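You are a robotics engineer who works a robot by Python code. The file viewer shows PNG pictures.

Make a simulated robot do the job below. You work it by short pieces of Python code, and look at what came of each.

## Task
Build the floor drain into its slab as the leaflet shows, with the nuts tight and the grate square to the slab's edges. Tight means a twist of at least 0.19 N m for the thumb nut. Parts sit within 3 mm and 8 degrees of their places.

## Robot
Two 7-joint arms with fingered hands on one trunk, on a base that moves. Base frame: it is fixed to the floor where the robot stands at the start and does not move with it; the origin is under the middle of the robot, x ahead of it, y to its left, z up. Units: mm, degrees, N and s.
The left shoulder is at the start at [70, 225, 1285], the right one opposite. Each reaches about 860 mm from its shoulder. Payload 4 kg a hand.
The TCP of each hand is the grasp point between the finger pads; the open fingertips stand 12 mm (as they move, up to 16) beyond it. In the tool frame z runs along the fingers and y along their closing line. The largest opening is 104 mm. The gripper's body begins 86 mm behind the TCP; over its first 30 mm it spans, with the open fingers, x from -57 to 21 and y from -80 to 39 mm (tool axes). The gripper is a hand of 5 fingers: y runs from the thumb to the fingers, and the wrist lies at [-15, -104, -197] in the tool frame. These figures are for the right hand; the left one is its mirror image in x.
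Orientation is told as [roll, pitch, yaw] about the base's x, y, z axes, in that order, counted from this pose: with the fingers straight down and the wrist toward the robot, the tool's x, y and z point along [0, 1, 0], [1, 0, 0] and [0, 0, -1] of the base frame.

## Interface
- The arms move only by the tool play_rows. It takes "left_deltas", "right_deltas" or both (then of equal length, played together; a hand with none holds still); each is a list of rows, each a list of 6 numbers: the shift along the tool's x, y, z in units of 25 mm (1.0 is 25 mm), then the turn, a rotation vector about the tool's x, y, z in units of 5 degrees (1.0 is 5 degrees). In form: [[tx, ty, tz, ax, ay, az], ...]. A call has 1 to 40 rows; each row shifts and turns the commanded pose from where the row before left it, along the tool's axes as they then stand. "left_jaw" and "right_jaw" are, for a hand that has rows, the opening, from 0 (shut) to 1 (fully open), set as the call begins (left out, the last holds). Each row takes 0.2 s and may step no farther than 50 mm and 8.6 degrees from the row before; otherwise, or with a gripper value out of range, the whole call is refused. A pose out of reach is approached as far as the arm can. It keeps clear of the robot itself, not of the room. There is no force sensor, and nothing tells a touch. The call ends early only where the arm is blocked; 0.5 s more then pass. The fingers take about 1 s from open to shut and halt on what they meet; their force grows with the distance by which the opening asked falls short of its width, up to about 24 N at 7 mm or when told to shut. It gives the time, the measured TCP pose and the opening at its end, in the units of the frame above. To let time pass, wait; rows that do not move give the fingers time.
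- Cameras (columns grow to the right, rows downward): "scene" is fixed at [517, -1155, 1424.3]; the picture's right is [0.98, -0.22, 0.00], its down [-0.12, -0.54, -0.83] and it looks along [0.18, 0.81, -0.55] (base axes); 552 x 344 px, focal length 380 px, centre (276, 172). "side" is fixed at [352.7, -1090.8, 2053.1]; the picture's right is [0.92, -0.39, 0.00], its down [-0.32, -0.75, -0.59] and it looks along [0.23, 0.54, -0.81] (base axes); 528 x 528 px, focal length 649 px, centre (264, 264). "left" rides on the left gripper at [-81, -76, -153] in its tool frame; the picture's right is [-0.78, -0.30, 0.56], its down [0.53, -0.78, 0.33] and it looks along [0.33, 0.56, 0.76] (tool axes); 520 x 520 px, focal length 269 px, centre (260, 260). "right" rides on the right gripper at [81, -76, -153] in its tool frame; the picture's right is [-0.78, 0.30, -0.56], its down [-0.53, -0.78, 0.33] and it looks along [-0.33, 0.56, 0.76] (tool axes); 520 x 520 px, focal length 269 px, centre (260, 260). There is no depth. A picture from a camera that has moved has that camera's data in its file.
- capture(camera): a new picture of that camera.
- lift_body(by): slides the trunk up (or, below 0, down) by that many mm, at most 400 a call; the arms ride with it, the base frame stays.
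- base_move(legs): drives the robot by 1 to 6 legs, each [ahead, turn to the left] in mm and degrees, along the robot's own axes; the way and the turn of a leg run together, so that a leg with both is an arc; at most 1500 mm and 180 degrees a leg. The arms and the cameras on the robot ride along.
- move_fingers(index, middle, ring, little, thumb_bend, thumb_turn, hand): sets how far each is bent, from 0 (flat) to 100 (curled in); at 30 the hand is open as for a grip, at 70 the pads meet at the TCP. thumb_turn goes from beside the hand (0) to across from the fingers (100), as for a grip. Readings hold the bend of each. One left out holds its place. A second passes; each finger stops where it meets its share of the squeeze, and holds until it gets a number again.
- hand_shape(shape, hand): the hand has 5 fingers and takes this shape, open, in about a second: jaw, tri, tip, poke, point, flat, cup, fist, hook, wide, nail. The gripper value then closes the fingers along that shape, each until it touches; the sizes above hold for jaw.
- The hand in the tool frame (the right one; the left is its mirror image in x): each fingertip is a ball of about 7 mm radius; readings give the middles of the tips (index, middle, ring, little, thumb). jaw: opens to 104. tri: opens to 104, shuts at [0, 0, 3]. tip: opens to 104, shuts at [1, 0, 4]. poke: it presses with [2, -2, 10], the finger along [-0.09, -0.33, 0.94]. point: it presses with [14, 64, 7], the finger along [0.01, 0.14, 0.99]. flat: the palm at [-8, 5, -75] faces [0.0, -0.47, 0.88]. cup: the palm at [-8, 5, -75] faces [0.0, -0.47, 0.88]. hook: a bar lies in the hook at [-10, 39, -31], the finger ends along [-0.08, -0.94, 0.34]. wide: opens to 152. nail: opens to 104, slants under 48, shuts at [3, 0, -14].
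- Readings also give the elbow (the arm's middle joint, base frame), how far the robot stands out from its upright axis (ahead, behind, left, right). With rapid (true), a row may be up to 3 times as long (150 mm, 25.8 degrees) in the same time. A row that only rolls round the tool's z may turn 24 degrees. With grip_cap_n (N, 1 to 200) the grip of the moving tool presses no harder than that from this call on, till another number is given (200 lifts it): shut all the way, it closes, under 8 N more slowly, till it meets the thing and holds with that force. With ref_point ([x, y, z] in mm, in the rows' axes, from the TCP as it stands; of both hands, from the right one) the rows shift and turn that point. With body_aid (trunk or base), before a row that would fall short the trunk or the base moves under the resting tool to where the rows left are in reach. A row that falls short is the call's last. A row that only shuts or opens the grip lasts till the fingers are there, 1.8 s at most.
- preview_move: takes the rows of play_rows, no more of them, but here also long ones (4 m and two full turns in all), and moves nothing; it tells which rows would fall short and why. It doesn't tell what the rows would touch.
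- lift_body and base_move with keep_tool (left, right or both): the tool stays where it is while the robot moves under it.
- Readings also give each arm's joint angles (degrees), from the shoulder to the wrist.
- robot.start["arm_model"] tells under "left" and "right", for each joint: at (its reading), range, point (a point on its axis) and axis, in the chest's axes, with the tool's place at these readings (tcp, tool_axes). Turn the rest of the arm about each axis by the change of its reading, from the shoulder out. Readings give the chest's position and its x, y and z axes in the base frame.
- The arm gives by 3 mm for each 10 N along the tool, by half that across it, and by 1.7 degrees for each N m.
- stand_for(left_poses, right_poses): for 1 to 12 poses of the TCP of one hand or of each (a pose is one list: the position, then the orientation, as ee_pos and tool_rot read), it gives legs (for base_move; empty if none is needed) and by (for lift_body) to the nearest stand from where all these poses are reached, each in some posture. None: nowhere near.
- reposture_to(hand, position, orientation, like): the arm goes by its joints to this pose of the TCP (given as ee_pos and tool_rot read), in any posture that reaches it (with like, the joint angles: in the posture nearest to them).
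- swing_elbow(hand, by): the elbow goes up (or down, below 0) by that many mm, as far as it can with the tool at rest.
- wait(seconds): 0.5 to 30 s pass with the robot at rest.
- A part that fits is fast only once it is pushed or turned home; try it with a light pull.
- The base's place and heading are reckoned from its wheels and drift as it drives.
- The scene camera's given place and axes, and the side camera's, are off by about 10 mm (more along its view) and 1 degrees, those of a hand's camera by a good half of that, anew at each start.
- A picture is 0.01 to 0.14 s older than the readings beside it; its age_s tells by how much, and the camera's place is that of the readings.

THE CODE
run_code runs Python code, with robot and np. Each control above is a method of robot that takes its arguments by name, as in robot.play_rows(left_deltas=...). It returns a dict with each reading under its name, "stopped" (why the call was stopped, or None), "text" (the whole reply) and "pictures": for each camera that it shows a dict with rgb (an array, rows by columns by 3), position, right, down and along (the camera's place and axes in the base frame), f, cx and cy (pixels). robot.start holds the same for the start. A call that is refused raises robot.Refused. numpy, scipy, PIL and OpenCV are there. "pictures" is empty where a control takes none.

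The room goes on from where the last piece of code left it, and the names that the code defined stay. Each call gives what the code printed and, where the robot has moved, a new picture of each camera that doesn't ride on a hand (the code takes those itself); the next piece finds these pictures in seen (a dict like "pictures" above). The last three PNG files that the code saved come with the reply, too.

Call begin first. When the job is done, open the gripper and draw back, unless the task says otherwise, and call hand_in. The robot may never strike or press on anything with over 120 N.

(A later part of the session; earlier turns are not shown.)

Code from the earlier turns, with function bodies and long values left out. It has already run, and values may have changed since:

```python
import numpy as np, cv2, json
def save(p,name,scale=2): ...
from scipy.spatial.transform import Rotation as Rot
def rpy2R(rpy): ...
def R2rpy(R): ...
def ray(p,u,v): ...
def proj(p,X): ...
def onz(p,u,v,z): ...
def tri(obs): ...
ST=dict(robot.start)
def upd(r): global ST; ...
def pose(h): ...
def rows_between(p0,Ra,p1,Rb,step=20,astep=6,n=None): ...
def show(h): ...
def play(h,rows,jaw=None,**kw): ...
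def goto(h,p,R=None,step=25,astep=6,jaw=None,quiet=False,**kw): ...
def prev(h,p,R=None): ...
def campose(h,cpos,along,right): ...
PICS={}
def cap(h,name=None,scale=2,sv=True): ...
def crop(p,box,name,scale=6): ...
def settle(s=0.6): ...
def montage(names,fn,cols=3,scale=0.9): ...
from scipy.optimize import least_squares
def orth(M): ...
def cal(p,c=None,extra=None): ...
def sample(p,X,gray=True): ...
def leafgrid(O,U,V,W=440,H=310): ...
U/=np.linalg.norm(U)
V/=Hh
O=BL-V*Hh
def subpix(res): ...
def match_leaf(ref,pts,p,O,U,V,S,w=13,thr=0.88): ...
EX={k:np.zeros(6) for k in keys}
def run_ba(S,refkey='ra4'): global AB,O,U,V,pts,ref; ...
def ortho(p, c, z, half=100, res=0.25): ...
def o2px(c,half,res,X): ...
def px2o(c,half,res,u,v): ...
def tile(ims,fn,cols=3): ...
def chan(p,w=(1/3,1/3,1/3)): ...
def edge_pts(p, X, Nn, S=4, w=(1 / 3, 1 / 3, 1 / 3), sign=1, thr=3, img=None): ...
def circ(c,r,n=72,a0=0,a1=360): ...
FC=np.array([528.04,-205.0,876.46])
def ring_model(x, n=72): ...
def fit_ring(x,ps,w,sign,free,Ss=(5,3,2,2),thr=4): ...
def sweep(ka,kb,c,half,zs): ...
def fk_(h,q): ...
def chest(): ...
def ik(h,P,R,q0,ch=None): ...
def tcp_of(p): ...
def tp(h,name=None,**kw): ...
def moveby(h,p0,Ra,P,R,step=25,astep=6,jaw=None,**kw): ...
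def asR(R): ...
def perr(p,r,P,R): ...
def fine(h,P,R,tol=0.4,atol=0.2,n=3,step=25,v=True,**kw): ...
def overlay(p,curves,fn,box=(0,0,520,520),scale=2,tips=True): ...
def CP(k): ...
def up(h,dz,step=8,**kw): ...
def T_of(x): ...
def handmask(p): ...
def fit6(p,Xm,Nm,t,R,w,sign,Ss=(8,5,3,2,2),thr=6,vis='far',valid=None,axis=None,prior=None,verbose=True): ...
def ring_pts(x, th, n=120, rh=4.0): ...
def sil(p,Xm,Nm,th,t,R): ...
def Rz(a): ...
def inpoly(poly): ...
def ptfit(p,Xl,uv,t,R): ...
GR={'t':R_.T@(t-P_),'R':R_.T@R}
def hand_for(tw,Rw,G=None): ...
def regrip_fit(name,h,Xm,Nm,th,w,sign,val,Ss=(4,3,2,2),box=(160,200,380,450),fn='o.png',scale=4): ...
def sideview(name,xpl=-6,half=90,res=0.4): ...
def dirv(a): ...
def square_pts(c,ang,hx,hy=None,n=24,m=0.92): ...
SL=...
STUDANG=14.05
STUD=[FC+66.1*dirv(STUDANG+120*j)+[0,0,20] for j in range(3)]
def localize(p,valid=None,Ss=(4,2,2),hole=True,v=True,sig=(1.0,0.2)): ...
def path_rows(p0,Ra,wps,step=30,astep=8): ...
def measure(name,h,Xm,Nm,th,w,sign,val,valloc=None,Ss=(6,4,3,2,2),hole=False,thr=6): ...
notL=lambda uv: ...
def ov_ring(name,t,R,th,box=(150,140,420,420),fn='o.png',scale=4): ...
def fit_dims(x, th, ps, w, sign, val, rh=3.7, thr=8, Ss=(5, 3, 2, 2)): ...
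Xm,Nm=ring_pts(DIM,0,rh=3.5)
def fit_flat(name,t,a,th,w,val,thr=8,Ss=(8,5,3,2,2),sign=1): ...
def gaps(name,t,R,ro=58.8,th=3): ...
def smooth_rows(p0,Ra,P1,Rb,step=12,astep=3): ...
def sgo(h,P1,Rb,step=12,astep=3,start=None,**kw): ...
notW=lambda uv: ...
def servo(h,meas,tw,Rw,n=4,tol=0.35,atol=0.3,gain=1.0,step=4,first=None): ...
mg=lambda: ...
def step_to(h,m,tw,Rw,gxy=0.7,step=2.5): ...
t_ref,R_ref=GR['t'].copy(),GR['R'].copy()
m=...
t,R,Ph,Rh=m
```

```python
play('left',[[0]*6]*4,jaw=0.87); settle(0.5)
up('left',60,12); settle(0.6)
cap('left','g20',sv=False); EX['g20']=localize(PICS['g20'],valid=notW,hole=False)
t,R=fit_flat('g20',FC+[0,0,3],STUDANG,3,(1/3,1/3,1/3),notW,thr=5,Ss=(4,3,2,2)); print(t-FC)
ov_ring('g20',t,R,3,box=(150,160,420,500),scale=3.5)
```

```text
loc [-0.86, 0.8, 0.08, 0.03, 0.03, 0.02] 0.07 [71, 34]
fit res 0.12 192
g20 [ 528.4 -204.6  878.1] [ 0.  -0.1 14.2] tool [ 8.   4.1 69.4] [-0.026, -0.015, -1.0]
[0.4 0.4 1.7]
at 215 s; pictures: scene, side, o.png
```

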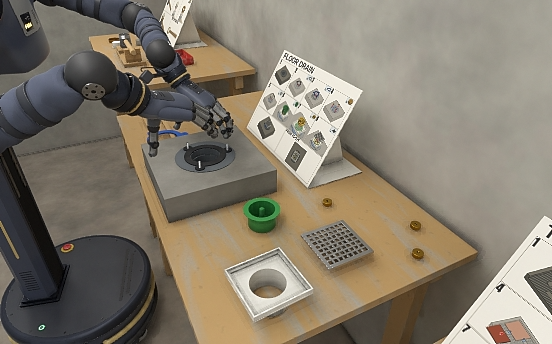

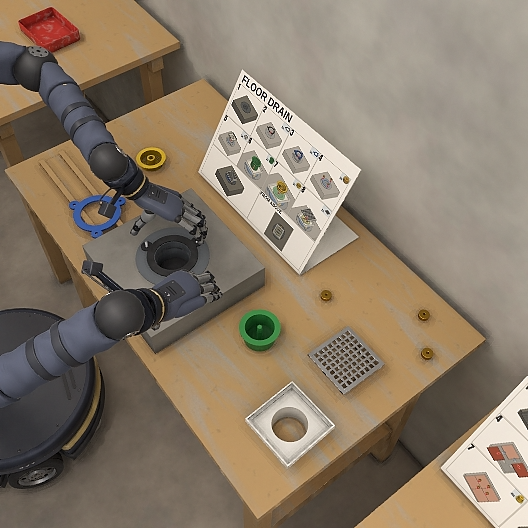

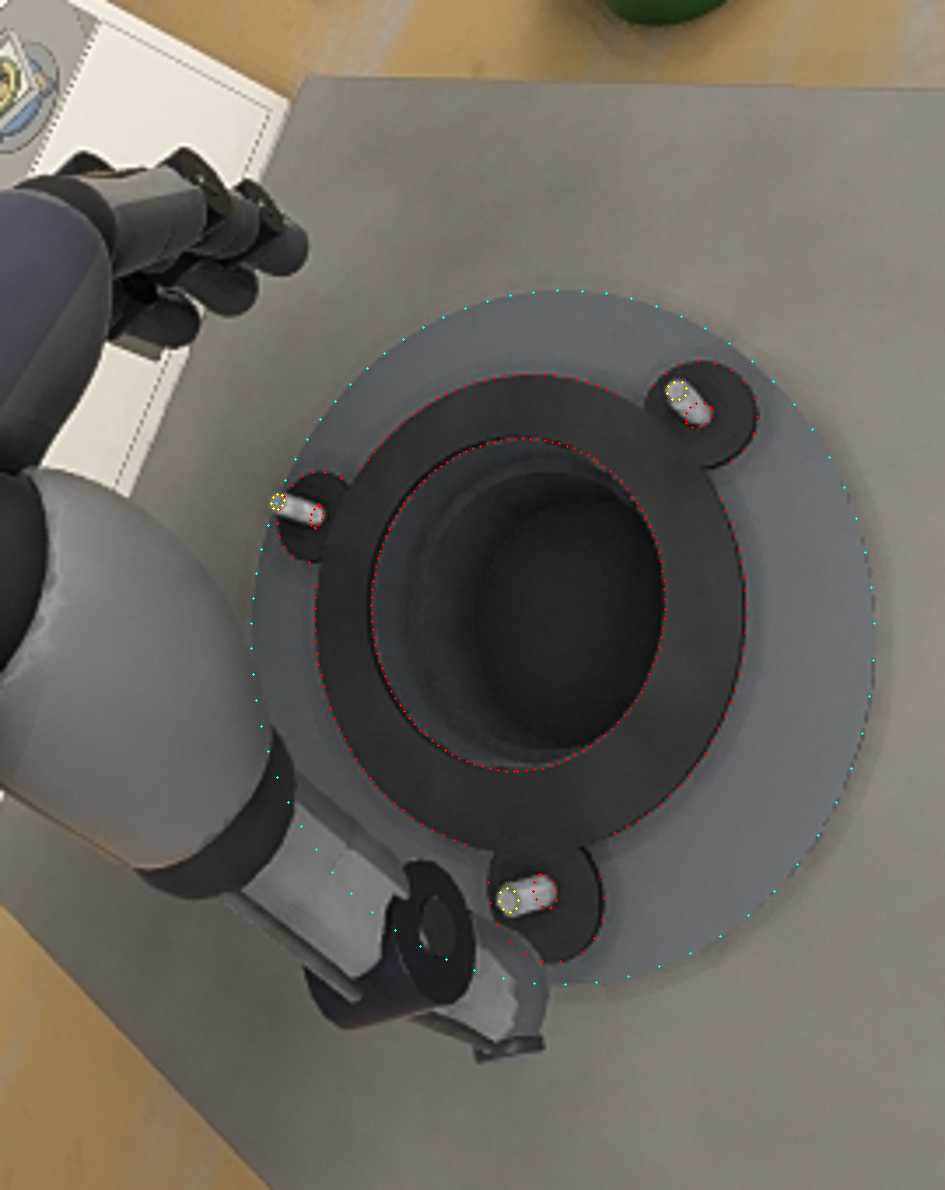

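```python
Rg=rpy2R([0,0,-28]); c0=np.array([405.7,37.7,815.4]); Pg=c0-Rg@np.array([5.0,1.0,0])
goto('left',Pg+[0,0,125],Rg,quiet=True)
fine('left',Pg+[0,0,30],Rg,n=1)
cap('left','b1',sv=False); t,R=fit_flat('b1',[405.7,37.7,818],14,5,(1,0,-1),notW,thr=15)
Pg=np.array([t[0],t[1],815.2])-Rg@np.array([5.0,1.0,0])
fine('left',Pg,Rg,n=1,step=8)
cap('left','b2',sv=False); t,R=fit_flat('b2',t,14,5,(1,0,-1),notW,thr=15); gaps('b2',t,R,th=5); show('left')
overlay(CP('b2'),[(t+sil(CP('b2'),Xm,Nm,5,t,R)@R.T,(255,0,0))],'o.png',(160,180,400,500),3)
```

```text
err [0.7, 2.95, -0.31] [0.03, 0.3, -0.19]
fit res 0.19 170
b1 [406.6  37.4 818.3] [-0.4  0.  14.1] tool [ 8.1  1.1 27.5] [0.008, 0.0, -1.0]
err [-1.27, -0.54, 1.4] [0.47, 0.07, -0.13]
fit res 0.17 134
b2 [405.8  37.2 818. ] [-0.1  0.1 14.1] tool [ 3.3 -0.5 -4.2] [-0.005, 0.005, -1.0]
 gap,height of tips [(15.3, 4.3), (16.9, 3.1), (17.9, 6.4), (21.4, 26.4), (14.5, 4.2)]
left pos [405.6, 35.9, 814.7] rot [-0.4, -0.3, -28.0] w 132.2 q [52.9, 33.7, -102.4, 111.8, 9.8, -59.2, 75.8] t 221.5
at 222 s; pictures: scene, side, o.png
```

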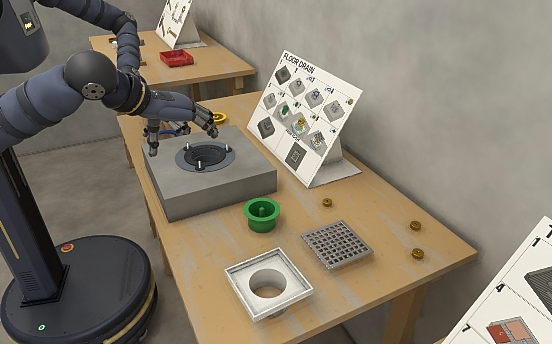

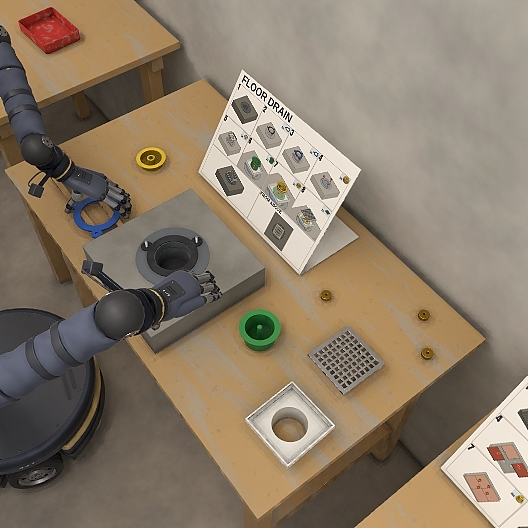

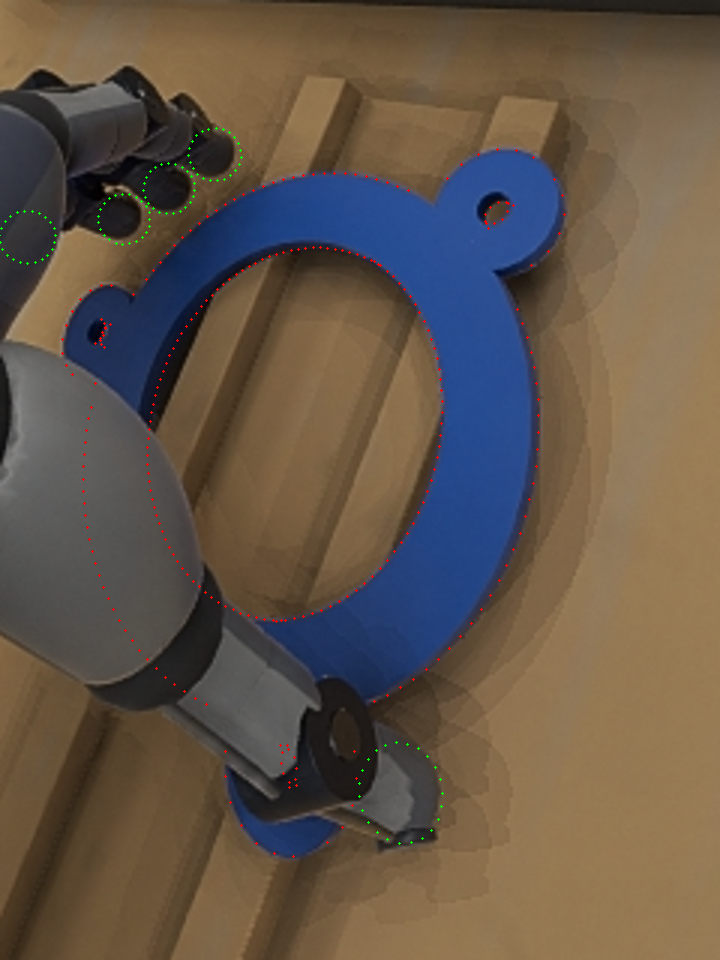

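```python
play('left',[[-1.5/25,-1/25,-1/25,0,0,0]]); settle(0.5)
play('left',[[0]*6]*10,jaw=0.0,grip_cap_n=3); settle(1.0)
cap('left','b3',sv=False); t,R=fit_flat('b3',t,14,5,(1,0,-1),notW,thr=15); gaps('b3',t,R,th=5)
up('left',12,4); t=t+[0,0,12]
for i in range(4):
    cap('left','b4',sv=False); p=CP('b4')
    t,R=fit6(p,sil(p,Xm,Nm,5,t,R),Nm,t,R,(1,0,-1),1,vis=None,valid=notW,Ss=(8,5,3,2,2),thr=15,verbose=False)
    P_,R_=tcp_of(PICS['b4']); print(ST['time_s'],t,Rot.from_matrix(R).as_euler('xyz',degrees=True),'tool',R_.T@(t-P_),np.round(R_.T@R[:,2],3).tolist()); gaps('b4',t,R,th=5)
    if i<3: settle(2.0)
overlay(p,[(t+sil(p,Xm,Nm,5,t,R)@R.T,(255,0,0))],'o.png',(160,180,400,500),3)
```

```text
fit res 0.16 142
b3 [405.7  38.  818.3] [-0.2  0.2 14.1] tool [ 4.8 -0.1 -1.5] [-0.002, 0.006, -1.0]
 gap,height of tips [(3.1, -0.2), (2.5, -1.8), (1.9, 1.3), (7.0, 19.2), (6.0, 0.8)]
227.8 [403.9  36.8 829. ] [ 3.2 -2.6 14. ] tool [ 4.3 -0.5 -0.5] [-0.077, 0.009, -0.997]
 gap,height of tips [(2.8, 1.3), (2.9, -1.1), (2.4, 0.7), (8.3, 17.3), (5.5, 1.9)]
229.8 [404.   36.5 828.7] [ 1.8 -1.2 13.9] tool [ 4.1 -0.5 -0.3] [-0.043, 0.012, -0.999]
 gap,height of tips [(2.7, 1.3), (3.0, -0.6), (2.5, 1.9), (8.0, 19.0), (5.6, 1.8)]
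231.8 [404.1  37.1 829.5] [ 1.1 -0.3 14.3] tool [ 4.6 -0.6 -1.1] [-0.023, 0.014, -1.0]
 gap,height of tips [(2.9, 0.5), (2.6, -1.0), (2.5, 1.7), (7.6, 19.2), (5.7, 2.6)]
233.8 [404.1  37.1 829.5] [ 1.1 -0.3 14.3] tool [ 4.6 -0.6 -1.1] [-0.023, 0.015, -1.0]
 gap,height of tips [(2.9, 0.5), (2.6, -1.0), (2.5, 1.7), (7.6, 19.2), (5.7, 2.5)]
at 234 s; pictures: scene, side, o.png
```

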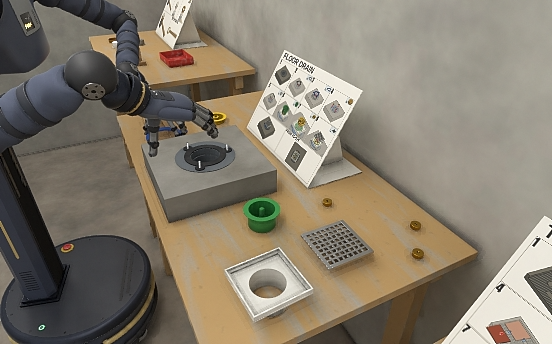

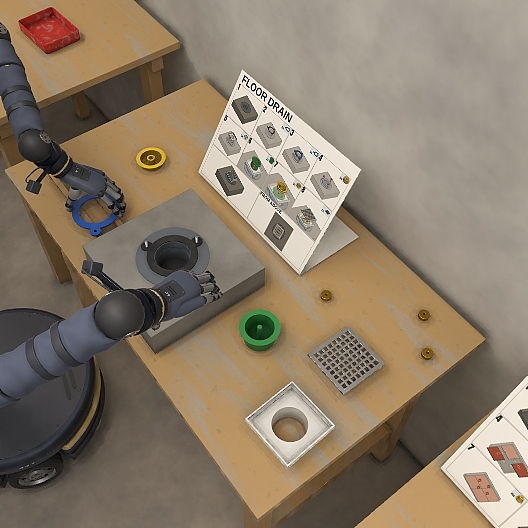

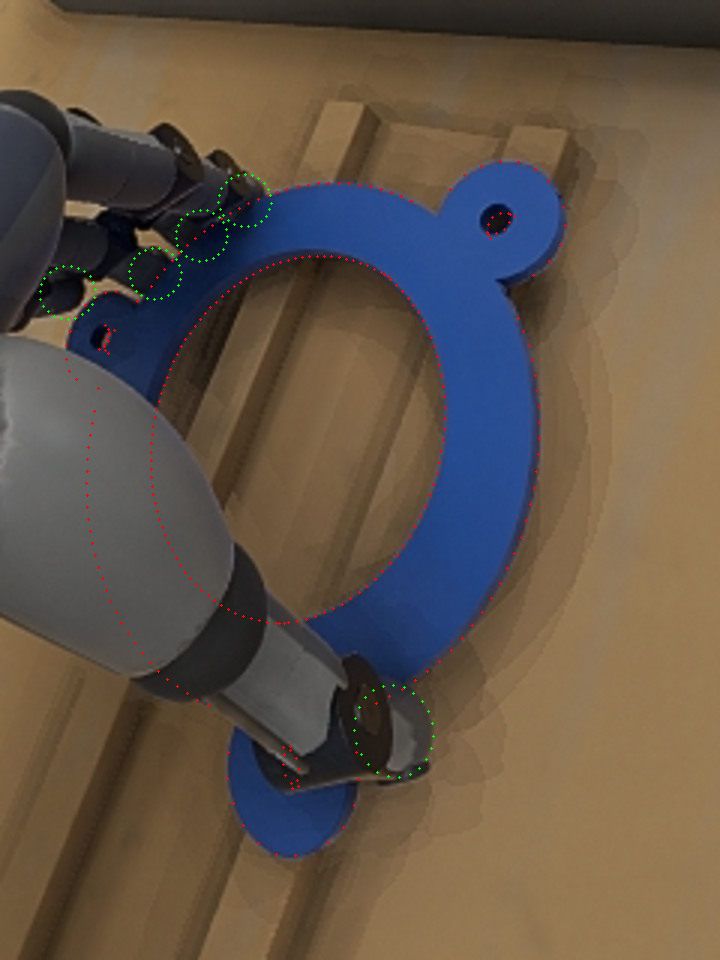

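```python
GR['t'],GR['R']=R_.T@(t-P_),R_.T@R
sgo('left',*hand_for([415,45,838],Rz(14)),step=6); settle(2)
regrip_fit('b5','left',Xm,Nm,5,(1,0,-1),1,notW,fn=None)
sgo('left',*hand_for([405,38,845],Rz(14)),step=6); settle(2)
t,R=regrip_fit('b5','left',Xm,Nm,5,(1,0,-1),1,notW,fn=None); gaps('b5',t,R,th=5)
```

```text
fit res 0.14 165
world [415.4  46.4 838.4] [ 0.4  0.1 14. ] in-hand change [-0.02, -0.02, -0.02] [0.03, 0.04, -0.03]
fit res 0.14 166
world [406.   37.7 843.4] [-0.1  0.3 14. ] in-hand change [-0.0, 0.0, -0.01] [-0.07, -0.02, 0.07]
 gap,height of tips [(2.9, 0.4), (2.6, -1.1), (2.5, 1.6), (7.6, 19.1), (5.7, 2.6)]
at 240 s; pictures: scene, side
```

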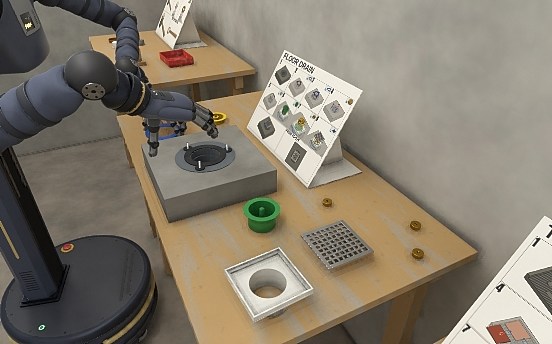

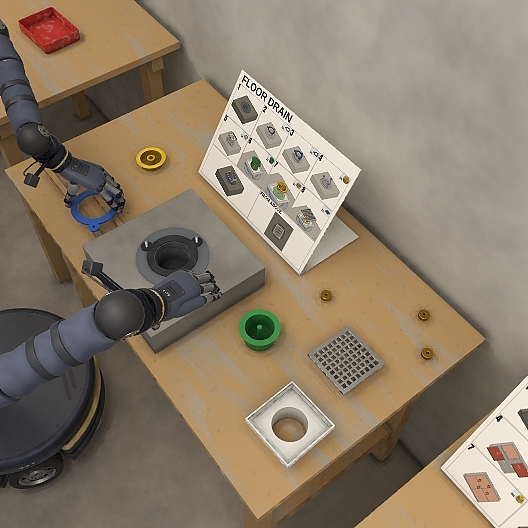

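```python
sgo('left',*hand_for([425,30,916],Rz(14)),step=12)
sgo('left',*hand_for(FC+[0,0,38],Rz(STUDANG)),step=18); settle(0.6)
mb=lambda: measure('b6','left',Xm,Nm,5,(1,0,-1),1,notW,notW,Ss=(3,2,2),thr=12)
m=mb()
if abs(m[0][2]-FC[2]-38)<4:
    m=servo('left',mb,FC+[0,0,28],Rz(STUDANG),first=m)
t,R,Ph,Rh=m
ov_ring('b6',t,R,5,box=(150,160,420,500),scale=3.5)
```

```text
fit res 0.13 149
 loc [-1.34, -0.48, 0.9, 0.02, -0.0, 0.22] 0.09 [58, 31]
part-FC [-0.24, 0.63, 35.99] [2.49, -1.25, 14.12] in-hand change [0.2, 0.2, 0.1] [0.7, 2.6, 0.1] t 248.0
fit res 0.13 150
 loc [-0.77, -0.62, -0.58, -0.03, -0.01, 0.07] 0.08 [72, 28]
part-FC [0.32, 0.75, 27.91] [0.11, 0.08, 14.08] in-hand change [-0.0, -0.0, 0.1] [0.1, -0.0, 0.0] t 249.5
fit res 0.15 150
 loc [-0.59, -1.08, 1.59, -0.01, -0.01, 0.0] 0.1 [72, 29]
part-FC [-0.03, -1.31, 27.23] [-0.71, 0.99, 14.47] in-hand change [-0.7, 0.1, 0.2] [0.1, -1.2, -0.4] t 250.7
fit res 0.15 151
 loc [-0.32, -1.44, 0.19, -0.12, -0.02, 0.01] 0.1 [65, 29]
part-FC [0.46, 0.36, 28.17] [-0.12, -0.04, 13.78] in-hand change [0.2, 0.0, 0.1] [-0.2, -0.0, 0.2] t 251.8
fit res 0.16 150
 loc [-0.42, -1.38, 0.13, -0.11, 0.0, 0.01] 0.11 [65, 29]
part-FC [0.4, 0.41, 28.09] [-0.15, 0.02, 13.76] in-hand change [-0.0, 0.0, -0.0] [0.0, -0.0, 0.0] t 252.6
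at 253 s; pictures: scene, side, o.png
```

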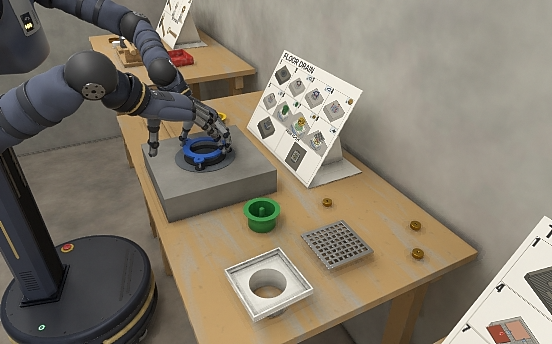

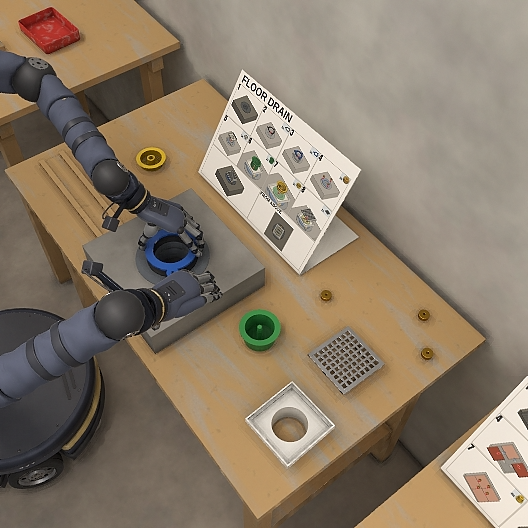

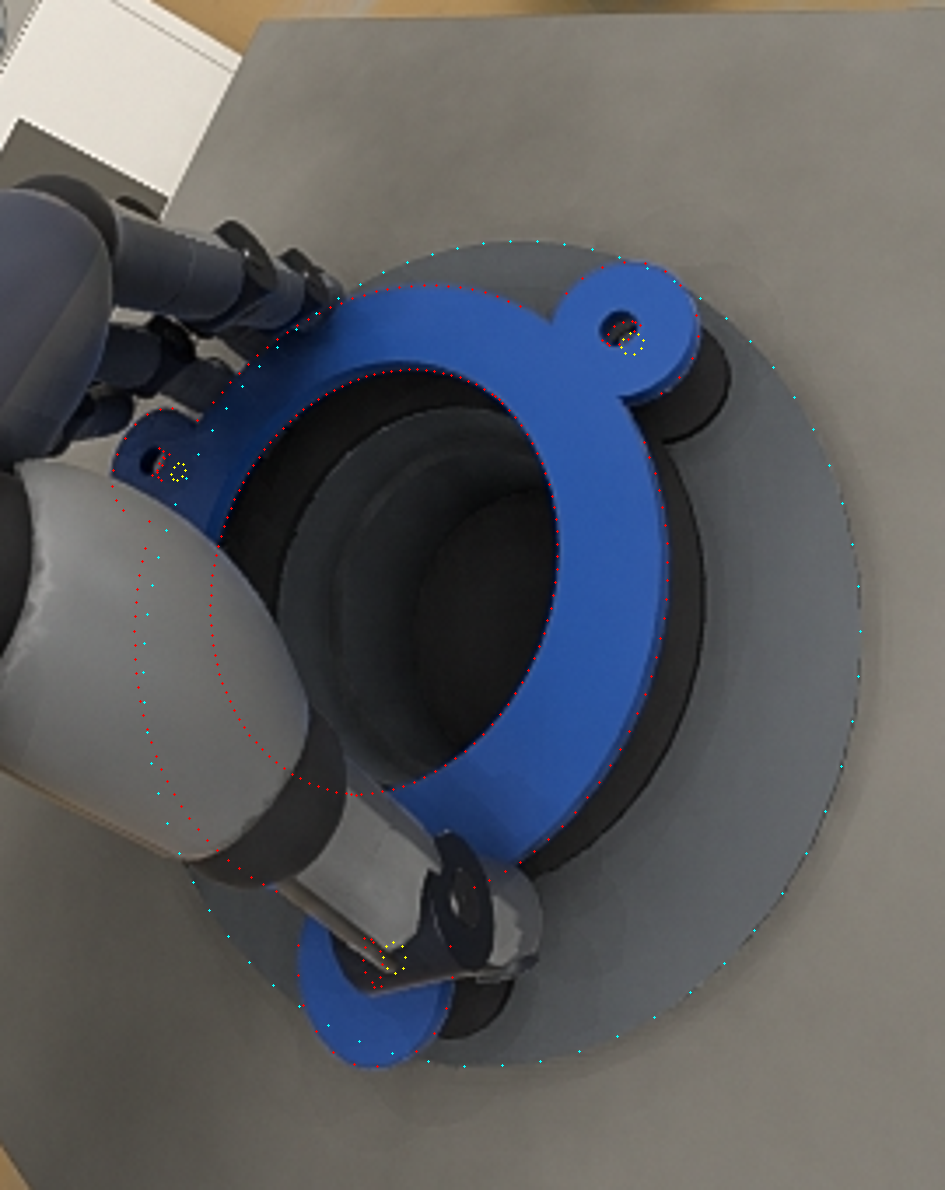

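```python
t_ref,R_ref=GR['t'].copy(),GR['R'].copy()
for z,g_ in((23,0.2),(18.5,0.5),(14.5,0.5)):
    step_to('left',m,FC+[0,0,z],Rz(STUDANG),gxy=g_); m=mb()
    if np.linalg.norm(GR['t']-t_ref)>1.5 or np.linalg.norm(Rot.from_matrix(GR['R']@R_ref.T).as_rotvec())>0.07: print('shifted'); break
t,R,Ph,Rh=m; ov_ring('b6',t,R,5,box=(150,160,420,500),scale=3.5)
```

```text
fit res 0.12 148
 loc [-0.51, 0.61, 0.94, -0.0, 0.08, 0.0] 0.09 [69, 27]
part-FC [0.24, -0.55, 22.64] [2.33, -1.6, 13.88] in-hand change [0.3, 0.3, 0.2] [0.4, 2.9, 0.4] t 254.0
fit res 0.14 149
 loc [0.35, 1.0, 0.29, -0.02, 0.15, 0.05] 0.1 [71, 26]
part-FC [0.28, -0.44, 18.94] [0.94, -0.83, 13.9] in-hand change [0.2, 0.1, 0.1] [-0.1, -0.4, 0.0] t 255.3
fit res 0.13 150
 loc [-0.33, -0.19, 0.54, -0.07, 0.04, 0.04] 0.11 [69, 26]
part-FC [0.47, 0.42, 13.91] [0.27, -0.03, 13.88] in-hand change [-0.2, -0.1, 0.1] [-0.0, -0.2, -0.1] t 256.7
at 257 s; pictures: scene, side, o.png
```

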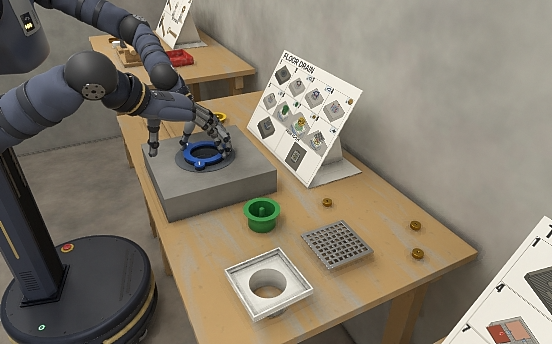

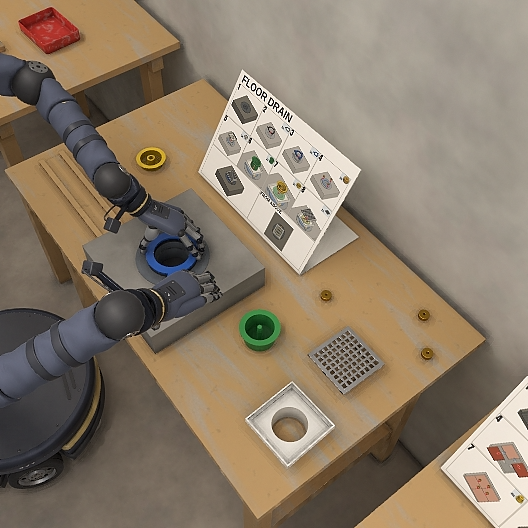

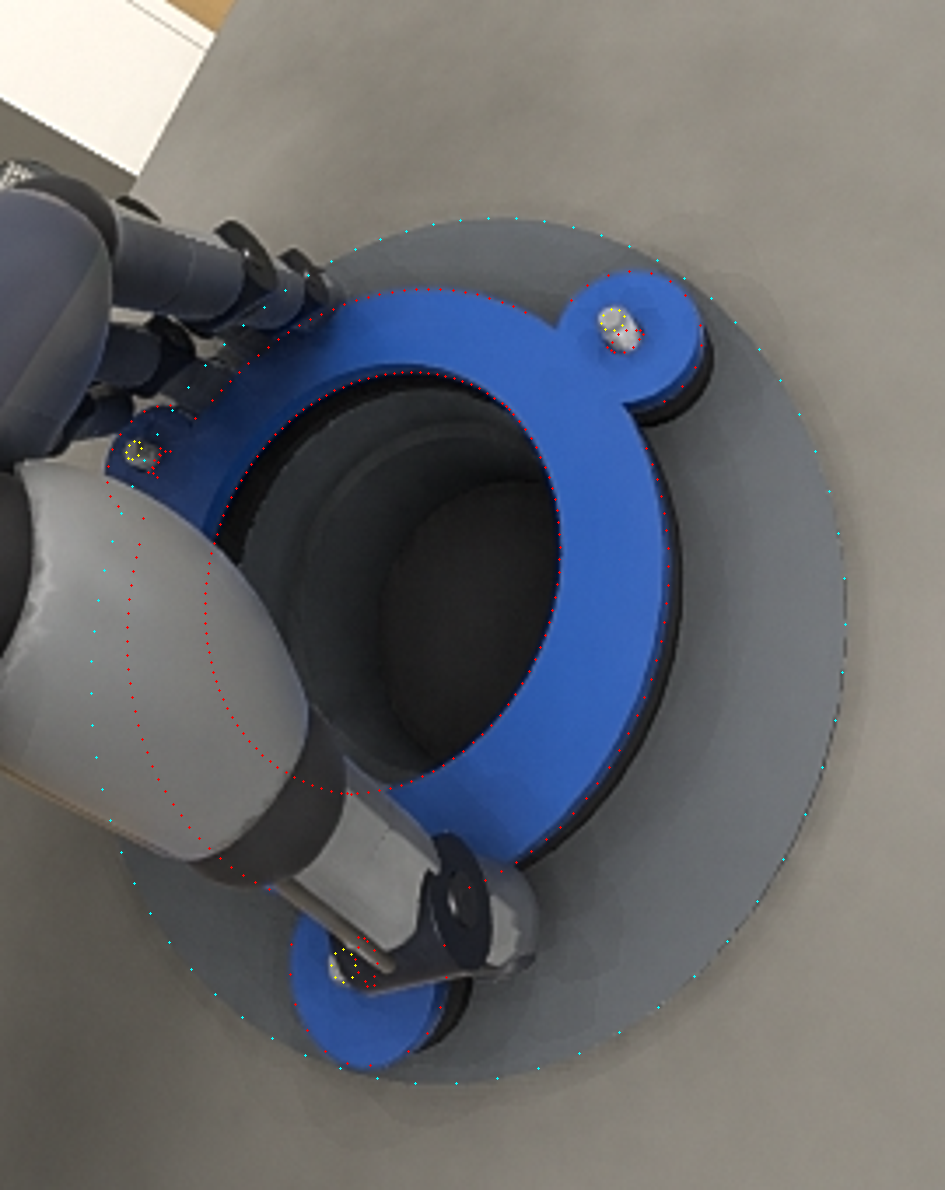

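```python
up('left',-2,2)
play('left',[[0]*6]*4,jaw=0.87); settle(0.5)
up('left',60,12); settle(0.6)
cap('left','b7',sv=False); EX['b7']=localize(PICS['b7'],valid=notW,hole=False)
t,R=fit_flat('b7',FC+[0,0,8],STUDANG,5,(1,0,-1),notW,thr=12,Ss=(4,3,2,2)); print(t-FC)
ov_ring('b7',t,R,5,box=(150,160,420,500),scale=3)
goto('left',[430,60,1000],[0,0,-20],quiet=True)
print(tri([(CP('R0'),581/2,424/2),(CP('r2'),999/2.5,993/2.5),(CP('r4'),547/2,516/2),(CP('ra2'),(1194-936)/.9,449/.9)]))
print(tri([(CP('R0'),679/2,394/2),(CP('ra0'),314/.9,181/.9),(CP('la3'),329/.9,(478-468)/.9),(CP('ra5'),(1145-936)/.9,(597-468)/.9),(CP('la6'),365/.9,(1062-936)/.9)]))
print(tri([(CP('ra5'),(1174-936)/.9,(618-468)/.9),(CP('la6'),406/.9,(1056-936)/.9),(CP('ra1'),(846-468)/.9,382/.9)]))
```

```text
loc [0.21, -0.71, -0.29, -0.01, -0.04, 0.02] 0.07 [70, 34]
fit res 0.14 222
b7 [ 528.3 -204.4  883.3] [-0.2  0.6 13.9] tool [10.  -1.1 64.2] [-0.073, 0.035, -0.997]
[0.2 0.6 6.9]
(array([ 832.4, -401.1,  807.6]), [0.39, 1.35, 0.58, 1.61])
(array([1002.5, -527.6,  816.9]), [0.44, 0.54, 0.28, 0.58, 0.64])
(array([ 958.7, -614.3,  816. ]), [0.19, 0.11, 0.36])
at 265 s; pictures: scene, side, o.png
```

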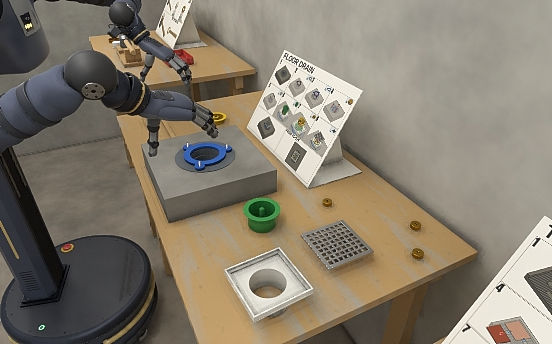

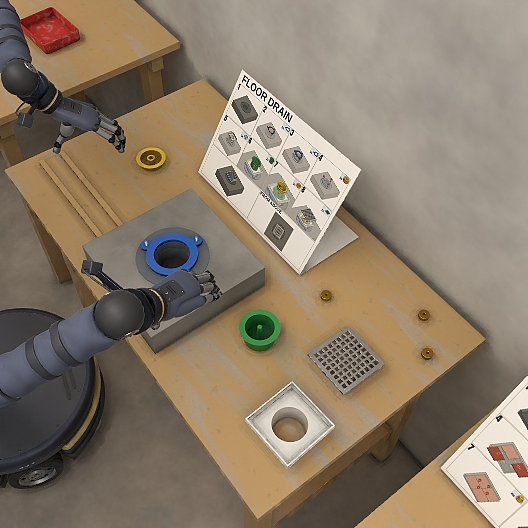

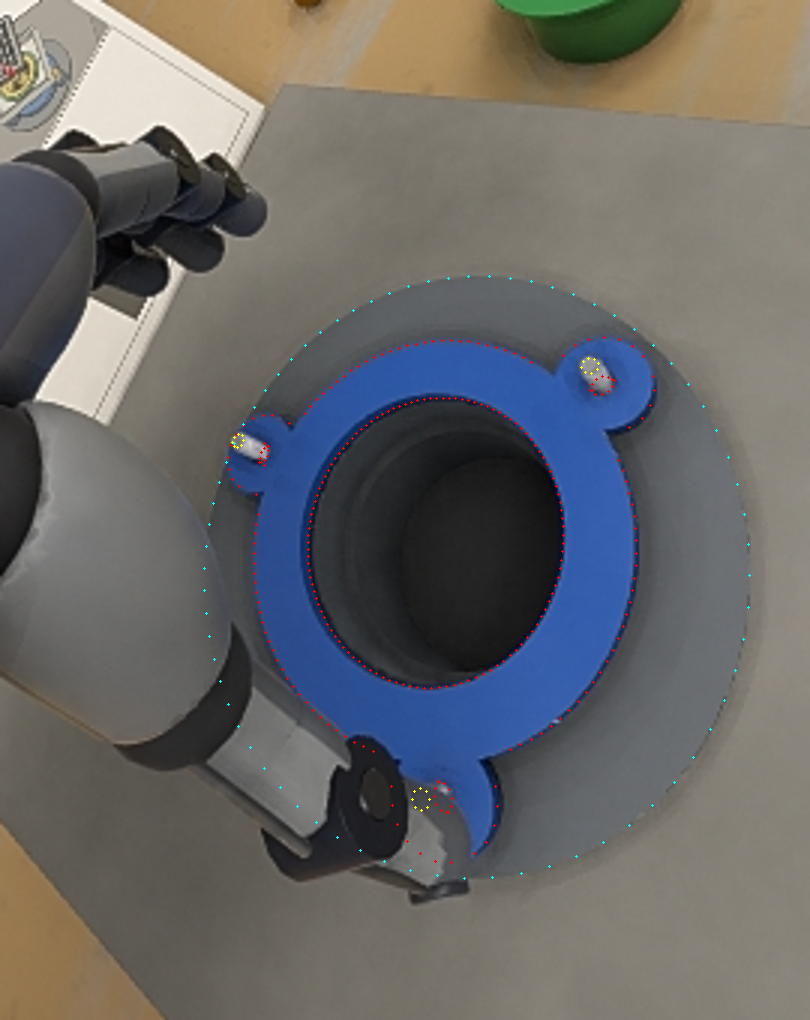

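```python
NUT=[np.array([832.4,-401.1,808]),np.array([1002.5,-527.6,808]),np.array([958.7,-614.3,808])]
def nal(X): d=np.array(X,float)-FC; return round(float(d@dirv(14.08)),1),round(float(d@dirv(-75.92)),1)
print([nal(x) for x in NUT],nal([0,0,0]))
print('table NR',nal(onz(CP('R0'),764/2,856/2,800)),'edge',nal(onz(CP('R0'),200/2,812/2,800)),'left corner',nal(onz(CP('g2'),258/2,907/2,800)))
def stand(n,al,head,z): 
    c=FC+n*dirv(14.08)+al*dirv(-75.92); c[2]=z; return c,Rz(head)
qR=np.array([20,40,-5,110,45,-80,15.]); qL=np.array([30,15,-30,115,15,-90,25.])
def yawrange(h,Pt,ch,y0,q0):
    q,e,_=ik(h,Pt,rpy2R([0,0,y0]),q0,ch)
    if e>1: return None
    out=[]
    for sg in(-1,1):
        qq=q.copy(); y=y0
        while abs(y-y0)<200:
            q2,e,_=ik(h,Pt,rpy2R([0,0,y+sg*15]),qq,ch)
            if e>1: break
            qq=q2; y+=sg*15
        out.append(y)
    return out
for n,al,hd,z in((-385,170,14,1200),(-385,100,-5,1200),(-385,170,14,1285)):
    ch=stand(n,al,hd,z); print('stand',ch[0],hd)
    print(' nuts',[(round(float(e),1),round(float(q[3]))) for q,e,el in [ik('right',x,rpy2R([0,0,10]),qR,ch) for x in NUT]])
    print(' right',[yawrange('right',s_,ch,60,qR) for s_ in STUD]); print(' left',[yawrange('left',s_,ch,0,qL) for s_ in STUD])
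r=robot.stand_for(right_poses=[list(map(float,x))+[0,0,10] for x in NUT]+[list(map(float,STUD[1]))+[0,0,60]]); print(r['text'])
```

```text
[(247.5, 264.3), (381.7, 428.3), (318.1, 501.8)] (-462.3, -327.3)
table NR (-178.4, 558.4) edge (-178.4, -0.5) left corner (-180.8, -560.6)
stand [ 196.  -463.6 1200. ] 14
 nuts [(0.0, 81), (0.0, 33), (0.0, 60)]
 right [[-30, 180], [15, 165], [-45, 270]]
 left [[-210, 105], None, None]
stand [ 178.9 -395.7 1200. ] -5
 nuts [(0.0, 61), (48.0, 7), (13.4, 7)]
 right [[0, 135], [30, 135], [-30, 210]]
 left [[-210, 75], None, None]
stand [ 196.  -463.6 1285. ] 14
 nuts [(0.0, 69), (11.9, 7), (0.0, 44)]
 right [[-15, 165], [15, 165], [-15, 270]]
 left [[-210, 105], [-210, 120], [-210, 90]]
legs: [[0.0, -51.3], [480.2, 0.0], [0.0, 81.3]]
by: 0.0
at 265 s; pictures: scene, side
```

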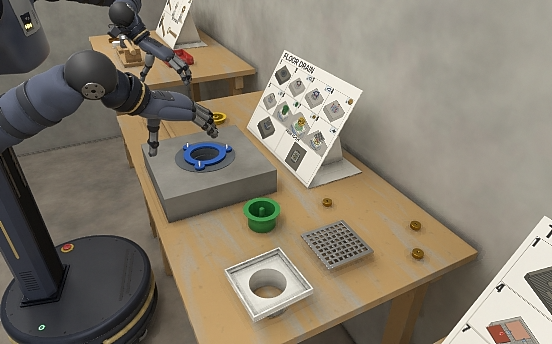

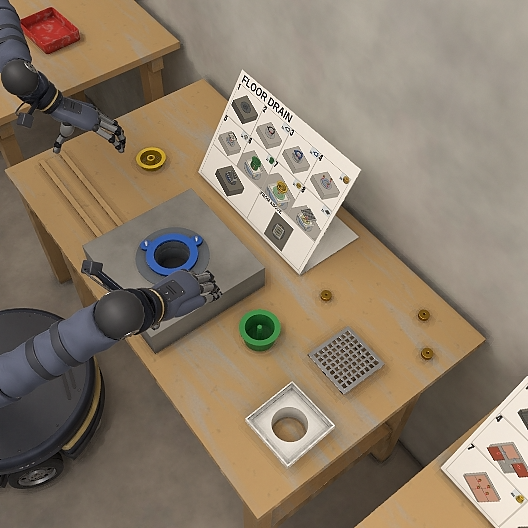

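```python
upd(robot.hand_shape(shape='jaw',hand='left'))
goto('left',[450,120,1060],[0,0,-10]); goto('right',[450,-300,1070],[0,0,10])
print(ST['left_elbow'],ST['right_elbow'],ST['stands out'])
r=upd(robot.base_move(legs=[[0,-67.0],[503,0]])); print(ST['robot x, y, heading'])
```

```text
left pos [449.8, 118.6, 1059.6] rot [0.0, 0.0, -10.1] w 98.3 q [76.8, 48.1, -81.8, 133.5, 46.8, -84.6, 74.6] t 267.0
right pos [450.1, -303.1, 1069.4] rot [0.0, -0.1, 9.8] w 103.7 q [14.9, 59.1, -4.3, 131.4, 54.8, -85.9, 28.6] t 268.9
[300.5, 459.1, 1232.1] [132.9, -507.7, 1126.6] [528.0, 270.0, 524.0, 589.0]
[193.1, -465.1, -67.2]
at 275 s; pictures: scene, side
```

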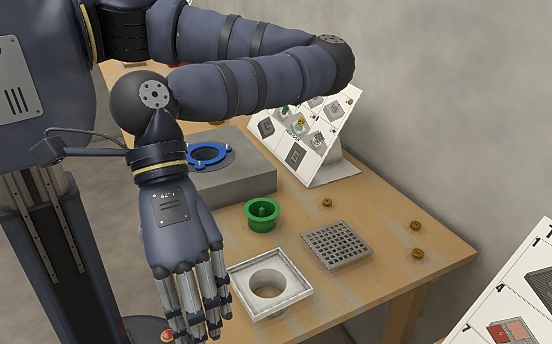

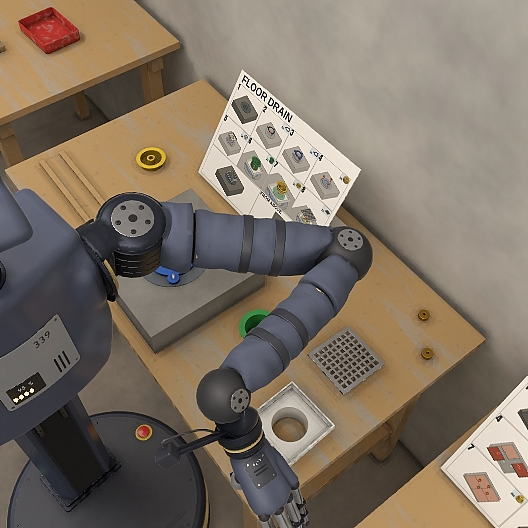

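```python
r=upd(robot.base_move(legs=[[0,81.2]])); print(ST['robot x, y, heading']); settle(); show('left'); show('right')
cap('left','n1',sv=False); cap('right','n2',sv=False)
montage(['n1','n2'],'m.png',2,1.4)
```

```text
[188.8, -464.8, 13.4]
left pos [602.8, -245.1, 1059.8] rot [0.1, 0.0, 3.2] w 98.3 q [76.7, 48.0, -81.7, 133.5, 46.8, -84.7, 74.5] t 279.8
right pos [699.4, -655.4, 1069.5] rot [0.2, -0.3, 23.1] w 103.7 q [15.0, 59.2, -4.3, 131.3, 55.0, -85.9, 28.6] t 279.8
at 280 s; pictures: scene, side, m.png
```

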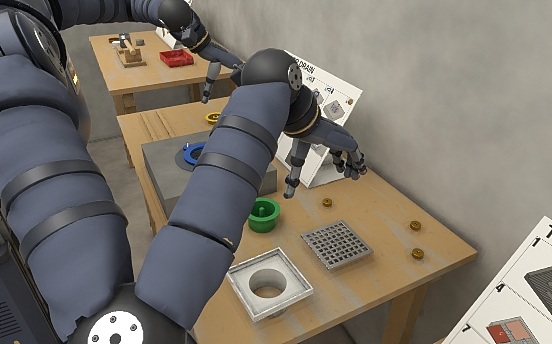

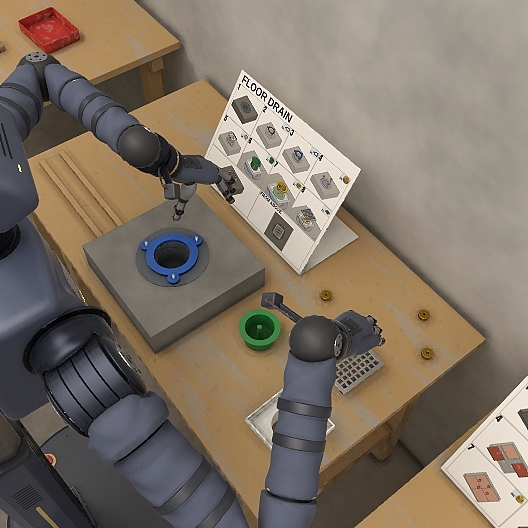

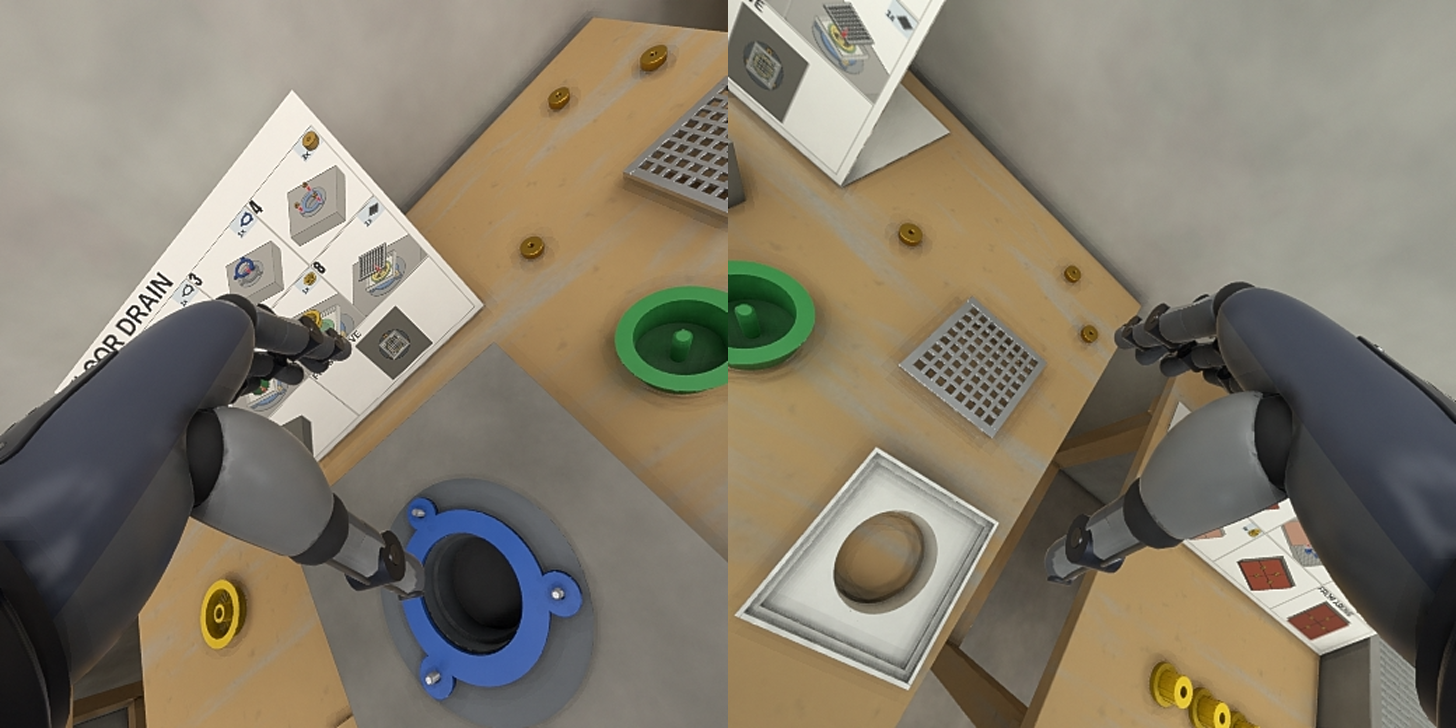

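```python
goto('left',[480,-60,1040],[0,0,-10],quiet=True); settle(); cap('left','n3',sv=False)
goto('left',[420,60,1020],[0,0,20],quiet=True)
for i,(Pv,rv) in enumerate((([640,-400,1010],[0,0,40]),([600,-270,990],[0,0,60]),([610,-200,990],[0,0,90]))):
    goto('right',Pv,rv,quiet=True); settle(); cap('right','n%d'%(4+i),sv=False)
show('left'); show('right')
ks=['n1','n3','n4','n5','n6']
LX=O+AB@np.stack([U,V]); 
obs=[]
for k in ks:
    o=match_leaf(ref,pts,CP(k),O,U,V,22); print(k,len(o))
    if o: obs.append((CP(k),LX[[j for j,_ in o]],np.array([u for _,u in o])))
c_=FC.copy()
def Tw(x,X): return (np.array(X)-c_)@Rz(x[3]).T+c_+x[:3]
s=least_squares(lambda x: np.concatenate([(proj(p,Tw(x,X))-uv).ravel() for p,X,uv in obs]),np.zeros(4),loss='soft_l1',f_scale=0.5); x=s.x
print(np.round(x,2).tolist(),np.median(np.abs(s.fun)))
for S in(4,2,2):
    E=[]
    for k in ks:
        p=CP(k); val=notW if p['cam']=='left' else (lambda uv: notW(uv*[-1,1]+[520,0]))
        for X,N,thr,fm in((*circ(FC,83.94,120),2,-20),(*square_pts(SL[:3],*SL[3:]),8,0)):
            X2=Tw(x,X); N2=N@Rz(x[3]).T; i,uv,n=edge_pts(p,X2,N2,S=S,w=(1,0,-1),sign=1,thr=thr); kk=(((X2[i]-p['position'])*N2[i]).sum(1)>fm)&val(uv); E.append((p,X[i][kk],uv[kk],n[kk]))
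    s=least_squares(lambda x: np.concatenate([(proj(p,Tw(x,X))-uv).ravel()*0.5 for p,X,uv in obs]+[((proj(p,Tw(x,X))-uv)*n).sum(1) for p,X,uv,n in E]),x,loss='soft_l1',f_scale=0.5); x=s.x
print(np.round(x,2).tolist(),np.median(np.abs(s.fun)))
DR=x.copy(); montage(['n4','n5','n6'],'m.png',3,0.9)
```

```text
left pos [418.3, 58.5, 1020.1] rot [-0.3, 0.0, 20.0] w 98.3 q [69.5, 115.6, -90.7, 132.4, 59.8, -37.9, 39.1] t 292.2
right pos [607.5, -199.7, 990.2] rot [0.0, -0.2, 90.7] w 103.7 q [50.2, -0.1, -58.1, 88.3, 51.4, -76.0, -9.8] t 292.2
n1 30
n3 57
n4 43
n5 43
n6 14
[2.55, 1.66, -0.24, -0.18] 0.26792949420583057
[3.12, 0.81, -0.43, -0.0] 0.29005645461175
at 292 s; pictures: scene, side, m.png
```

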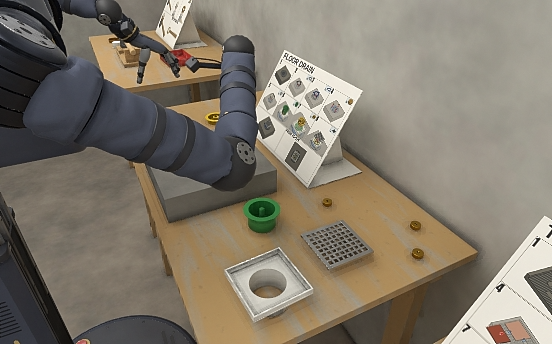

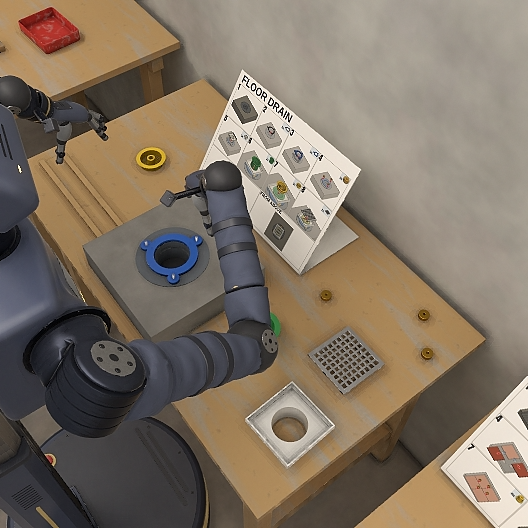

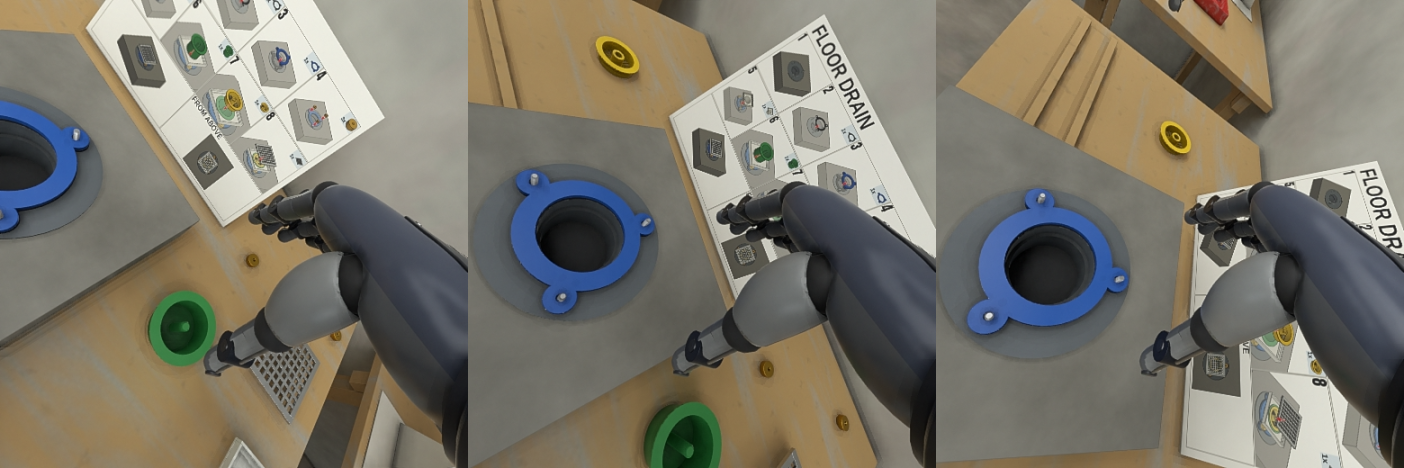

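```python
def apply_drift(x):
    global FC,SL,STUD,STUDANG,O,U,V,NUT,c_
    c_=FC.copy()
    O=Tw(x,O); U=Rz(x[3])@U; V=Rz(x[3])@V; NUT=[Tw(x,n_) for n_ in NUT]
    SL=SL.copy(); SL[:3]=Tw(x,SL[:3]); SL[3]+=x[3]; STUDANG+=x[3]; FC=Tw(x,FC)
    STUD=[FC+66.1*dirv(STUDANG+120*j)+[0,0,20] for j in range(3)]
apply_drift(DR); print(FC,STUD)
upd(robot.hand_shape(shape='tri',hand='right'))
goto('right',[700,-400,990],[0,0,30],jaw=0.36,quiet=True)
goto('right',NUT[0]+[0,-20,90],[0,0,10]); settle(); cap('right','n7',sv=False)
goto('right',NUT[0]+[-15,0,35],[0,0,10]); settle(); cap('right','n8',sv=False); print(ST['right_fingertips'])
a=overlay(CP('n7'),[(NUT[0],(255,0,0))],None,(180,220,340,400),4); b=overlay(CP('n8'),[(NUT[0],(255,0,0))],None,(180,220,340,400),4); tile([a,b],'o.png',2)
```

```text
[ 531.2 -204.2  876. ] [array([ 595.3, -188.1,  896. ]), array([ 485.2, -156.7,  896. ]), array([ 513. , -267.7,  896. ])]
right pos [836.1, -419.5, 898.6] rot [-0.1, 0.1, 9.9] w 37.9 q [39.8, 15.2, -43.4, 81.3, 11.9, -74.7, 43.1] t 297.9
right pos [820.3, -399.4, 841.9] rot [0.2, -0.1, 10.0] w 37.9 q [36.6, 12.5, -46.8, 75.8, 7.4, -67.8, 47.3] t 299.5
[[9.4, 25.9, 4.1], [-7.4, 26.0, 3.9], [-24.5, -7.0, -55.3], [-35.4, -7.7, -60.7], [-0.1, -26.5, 3.0]]
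at 300 s; pictures: scene, side, o.png
```

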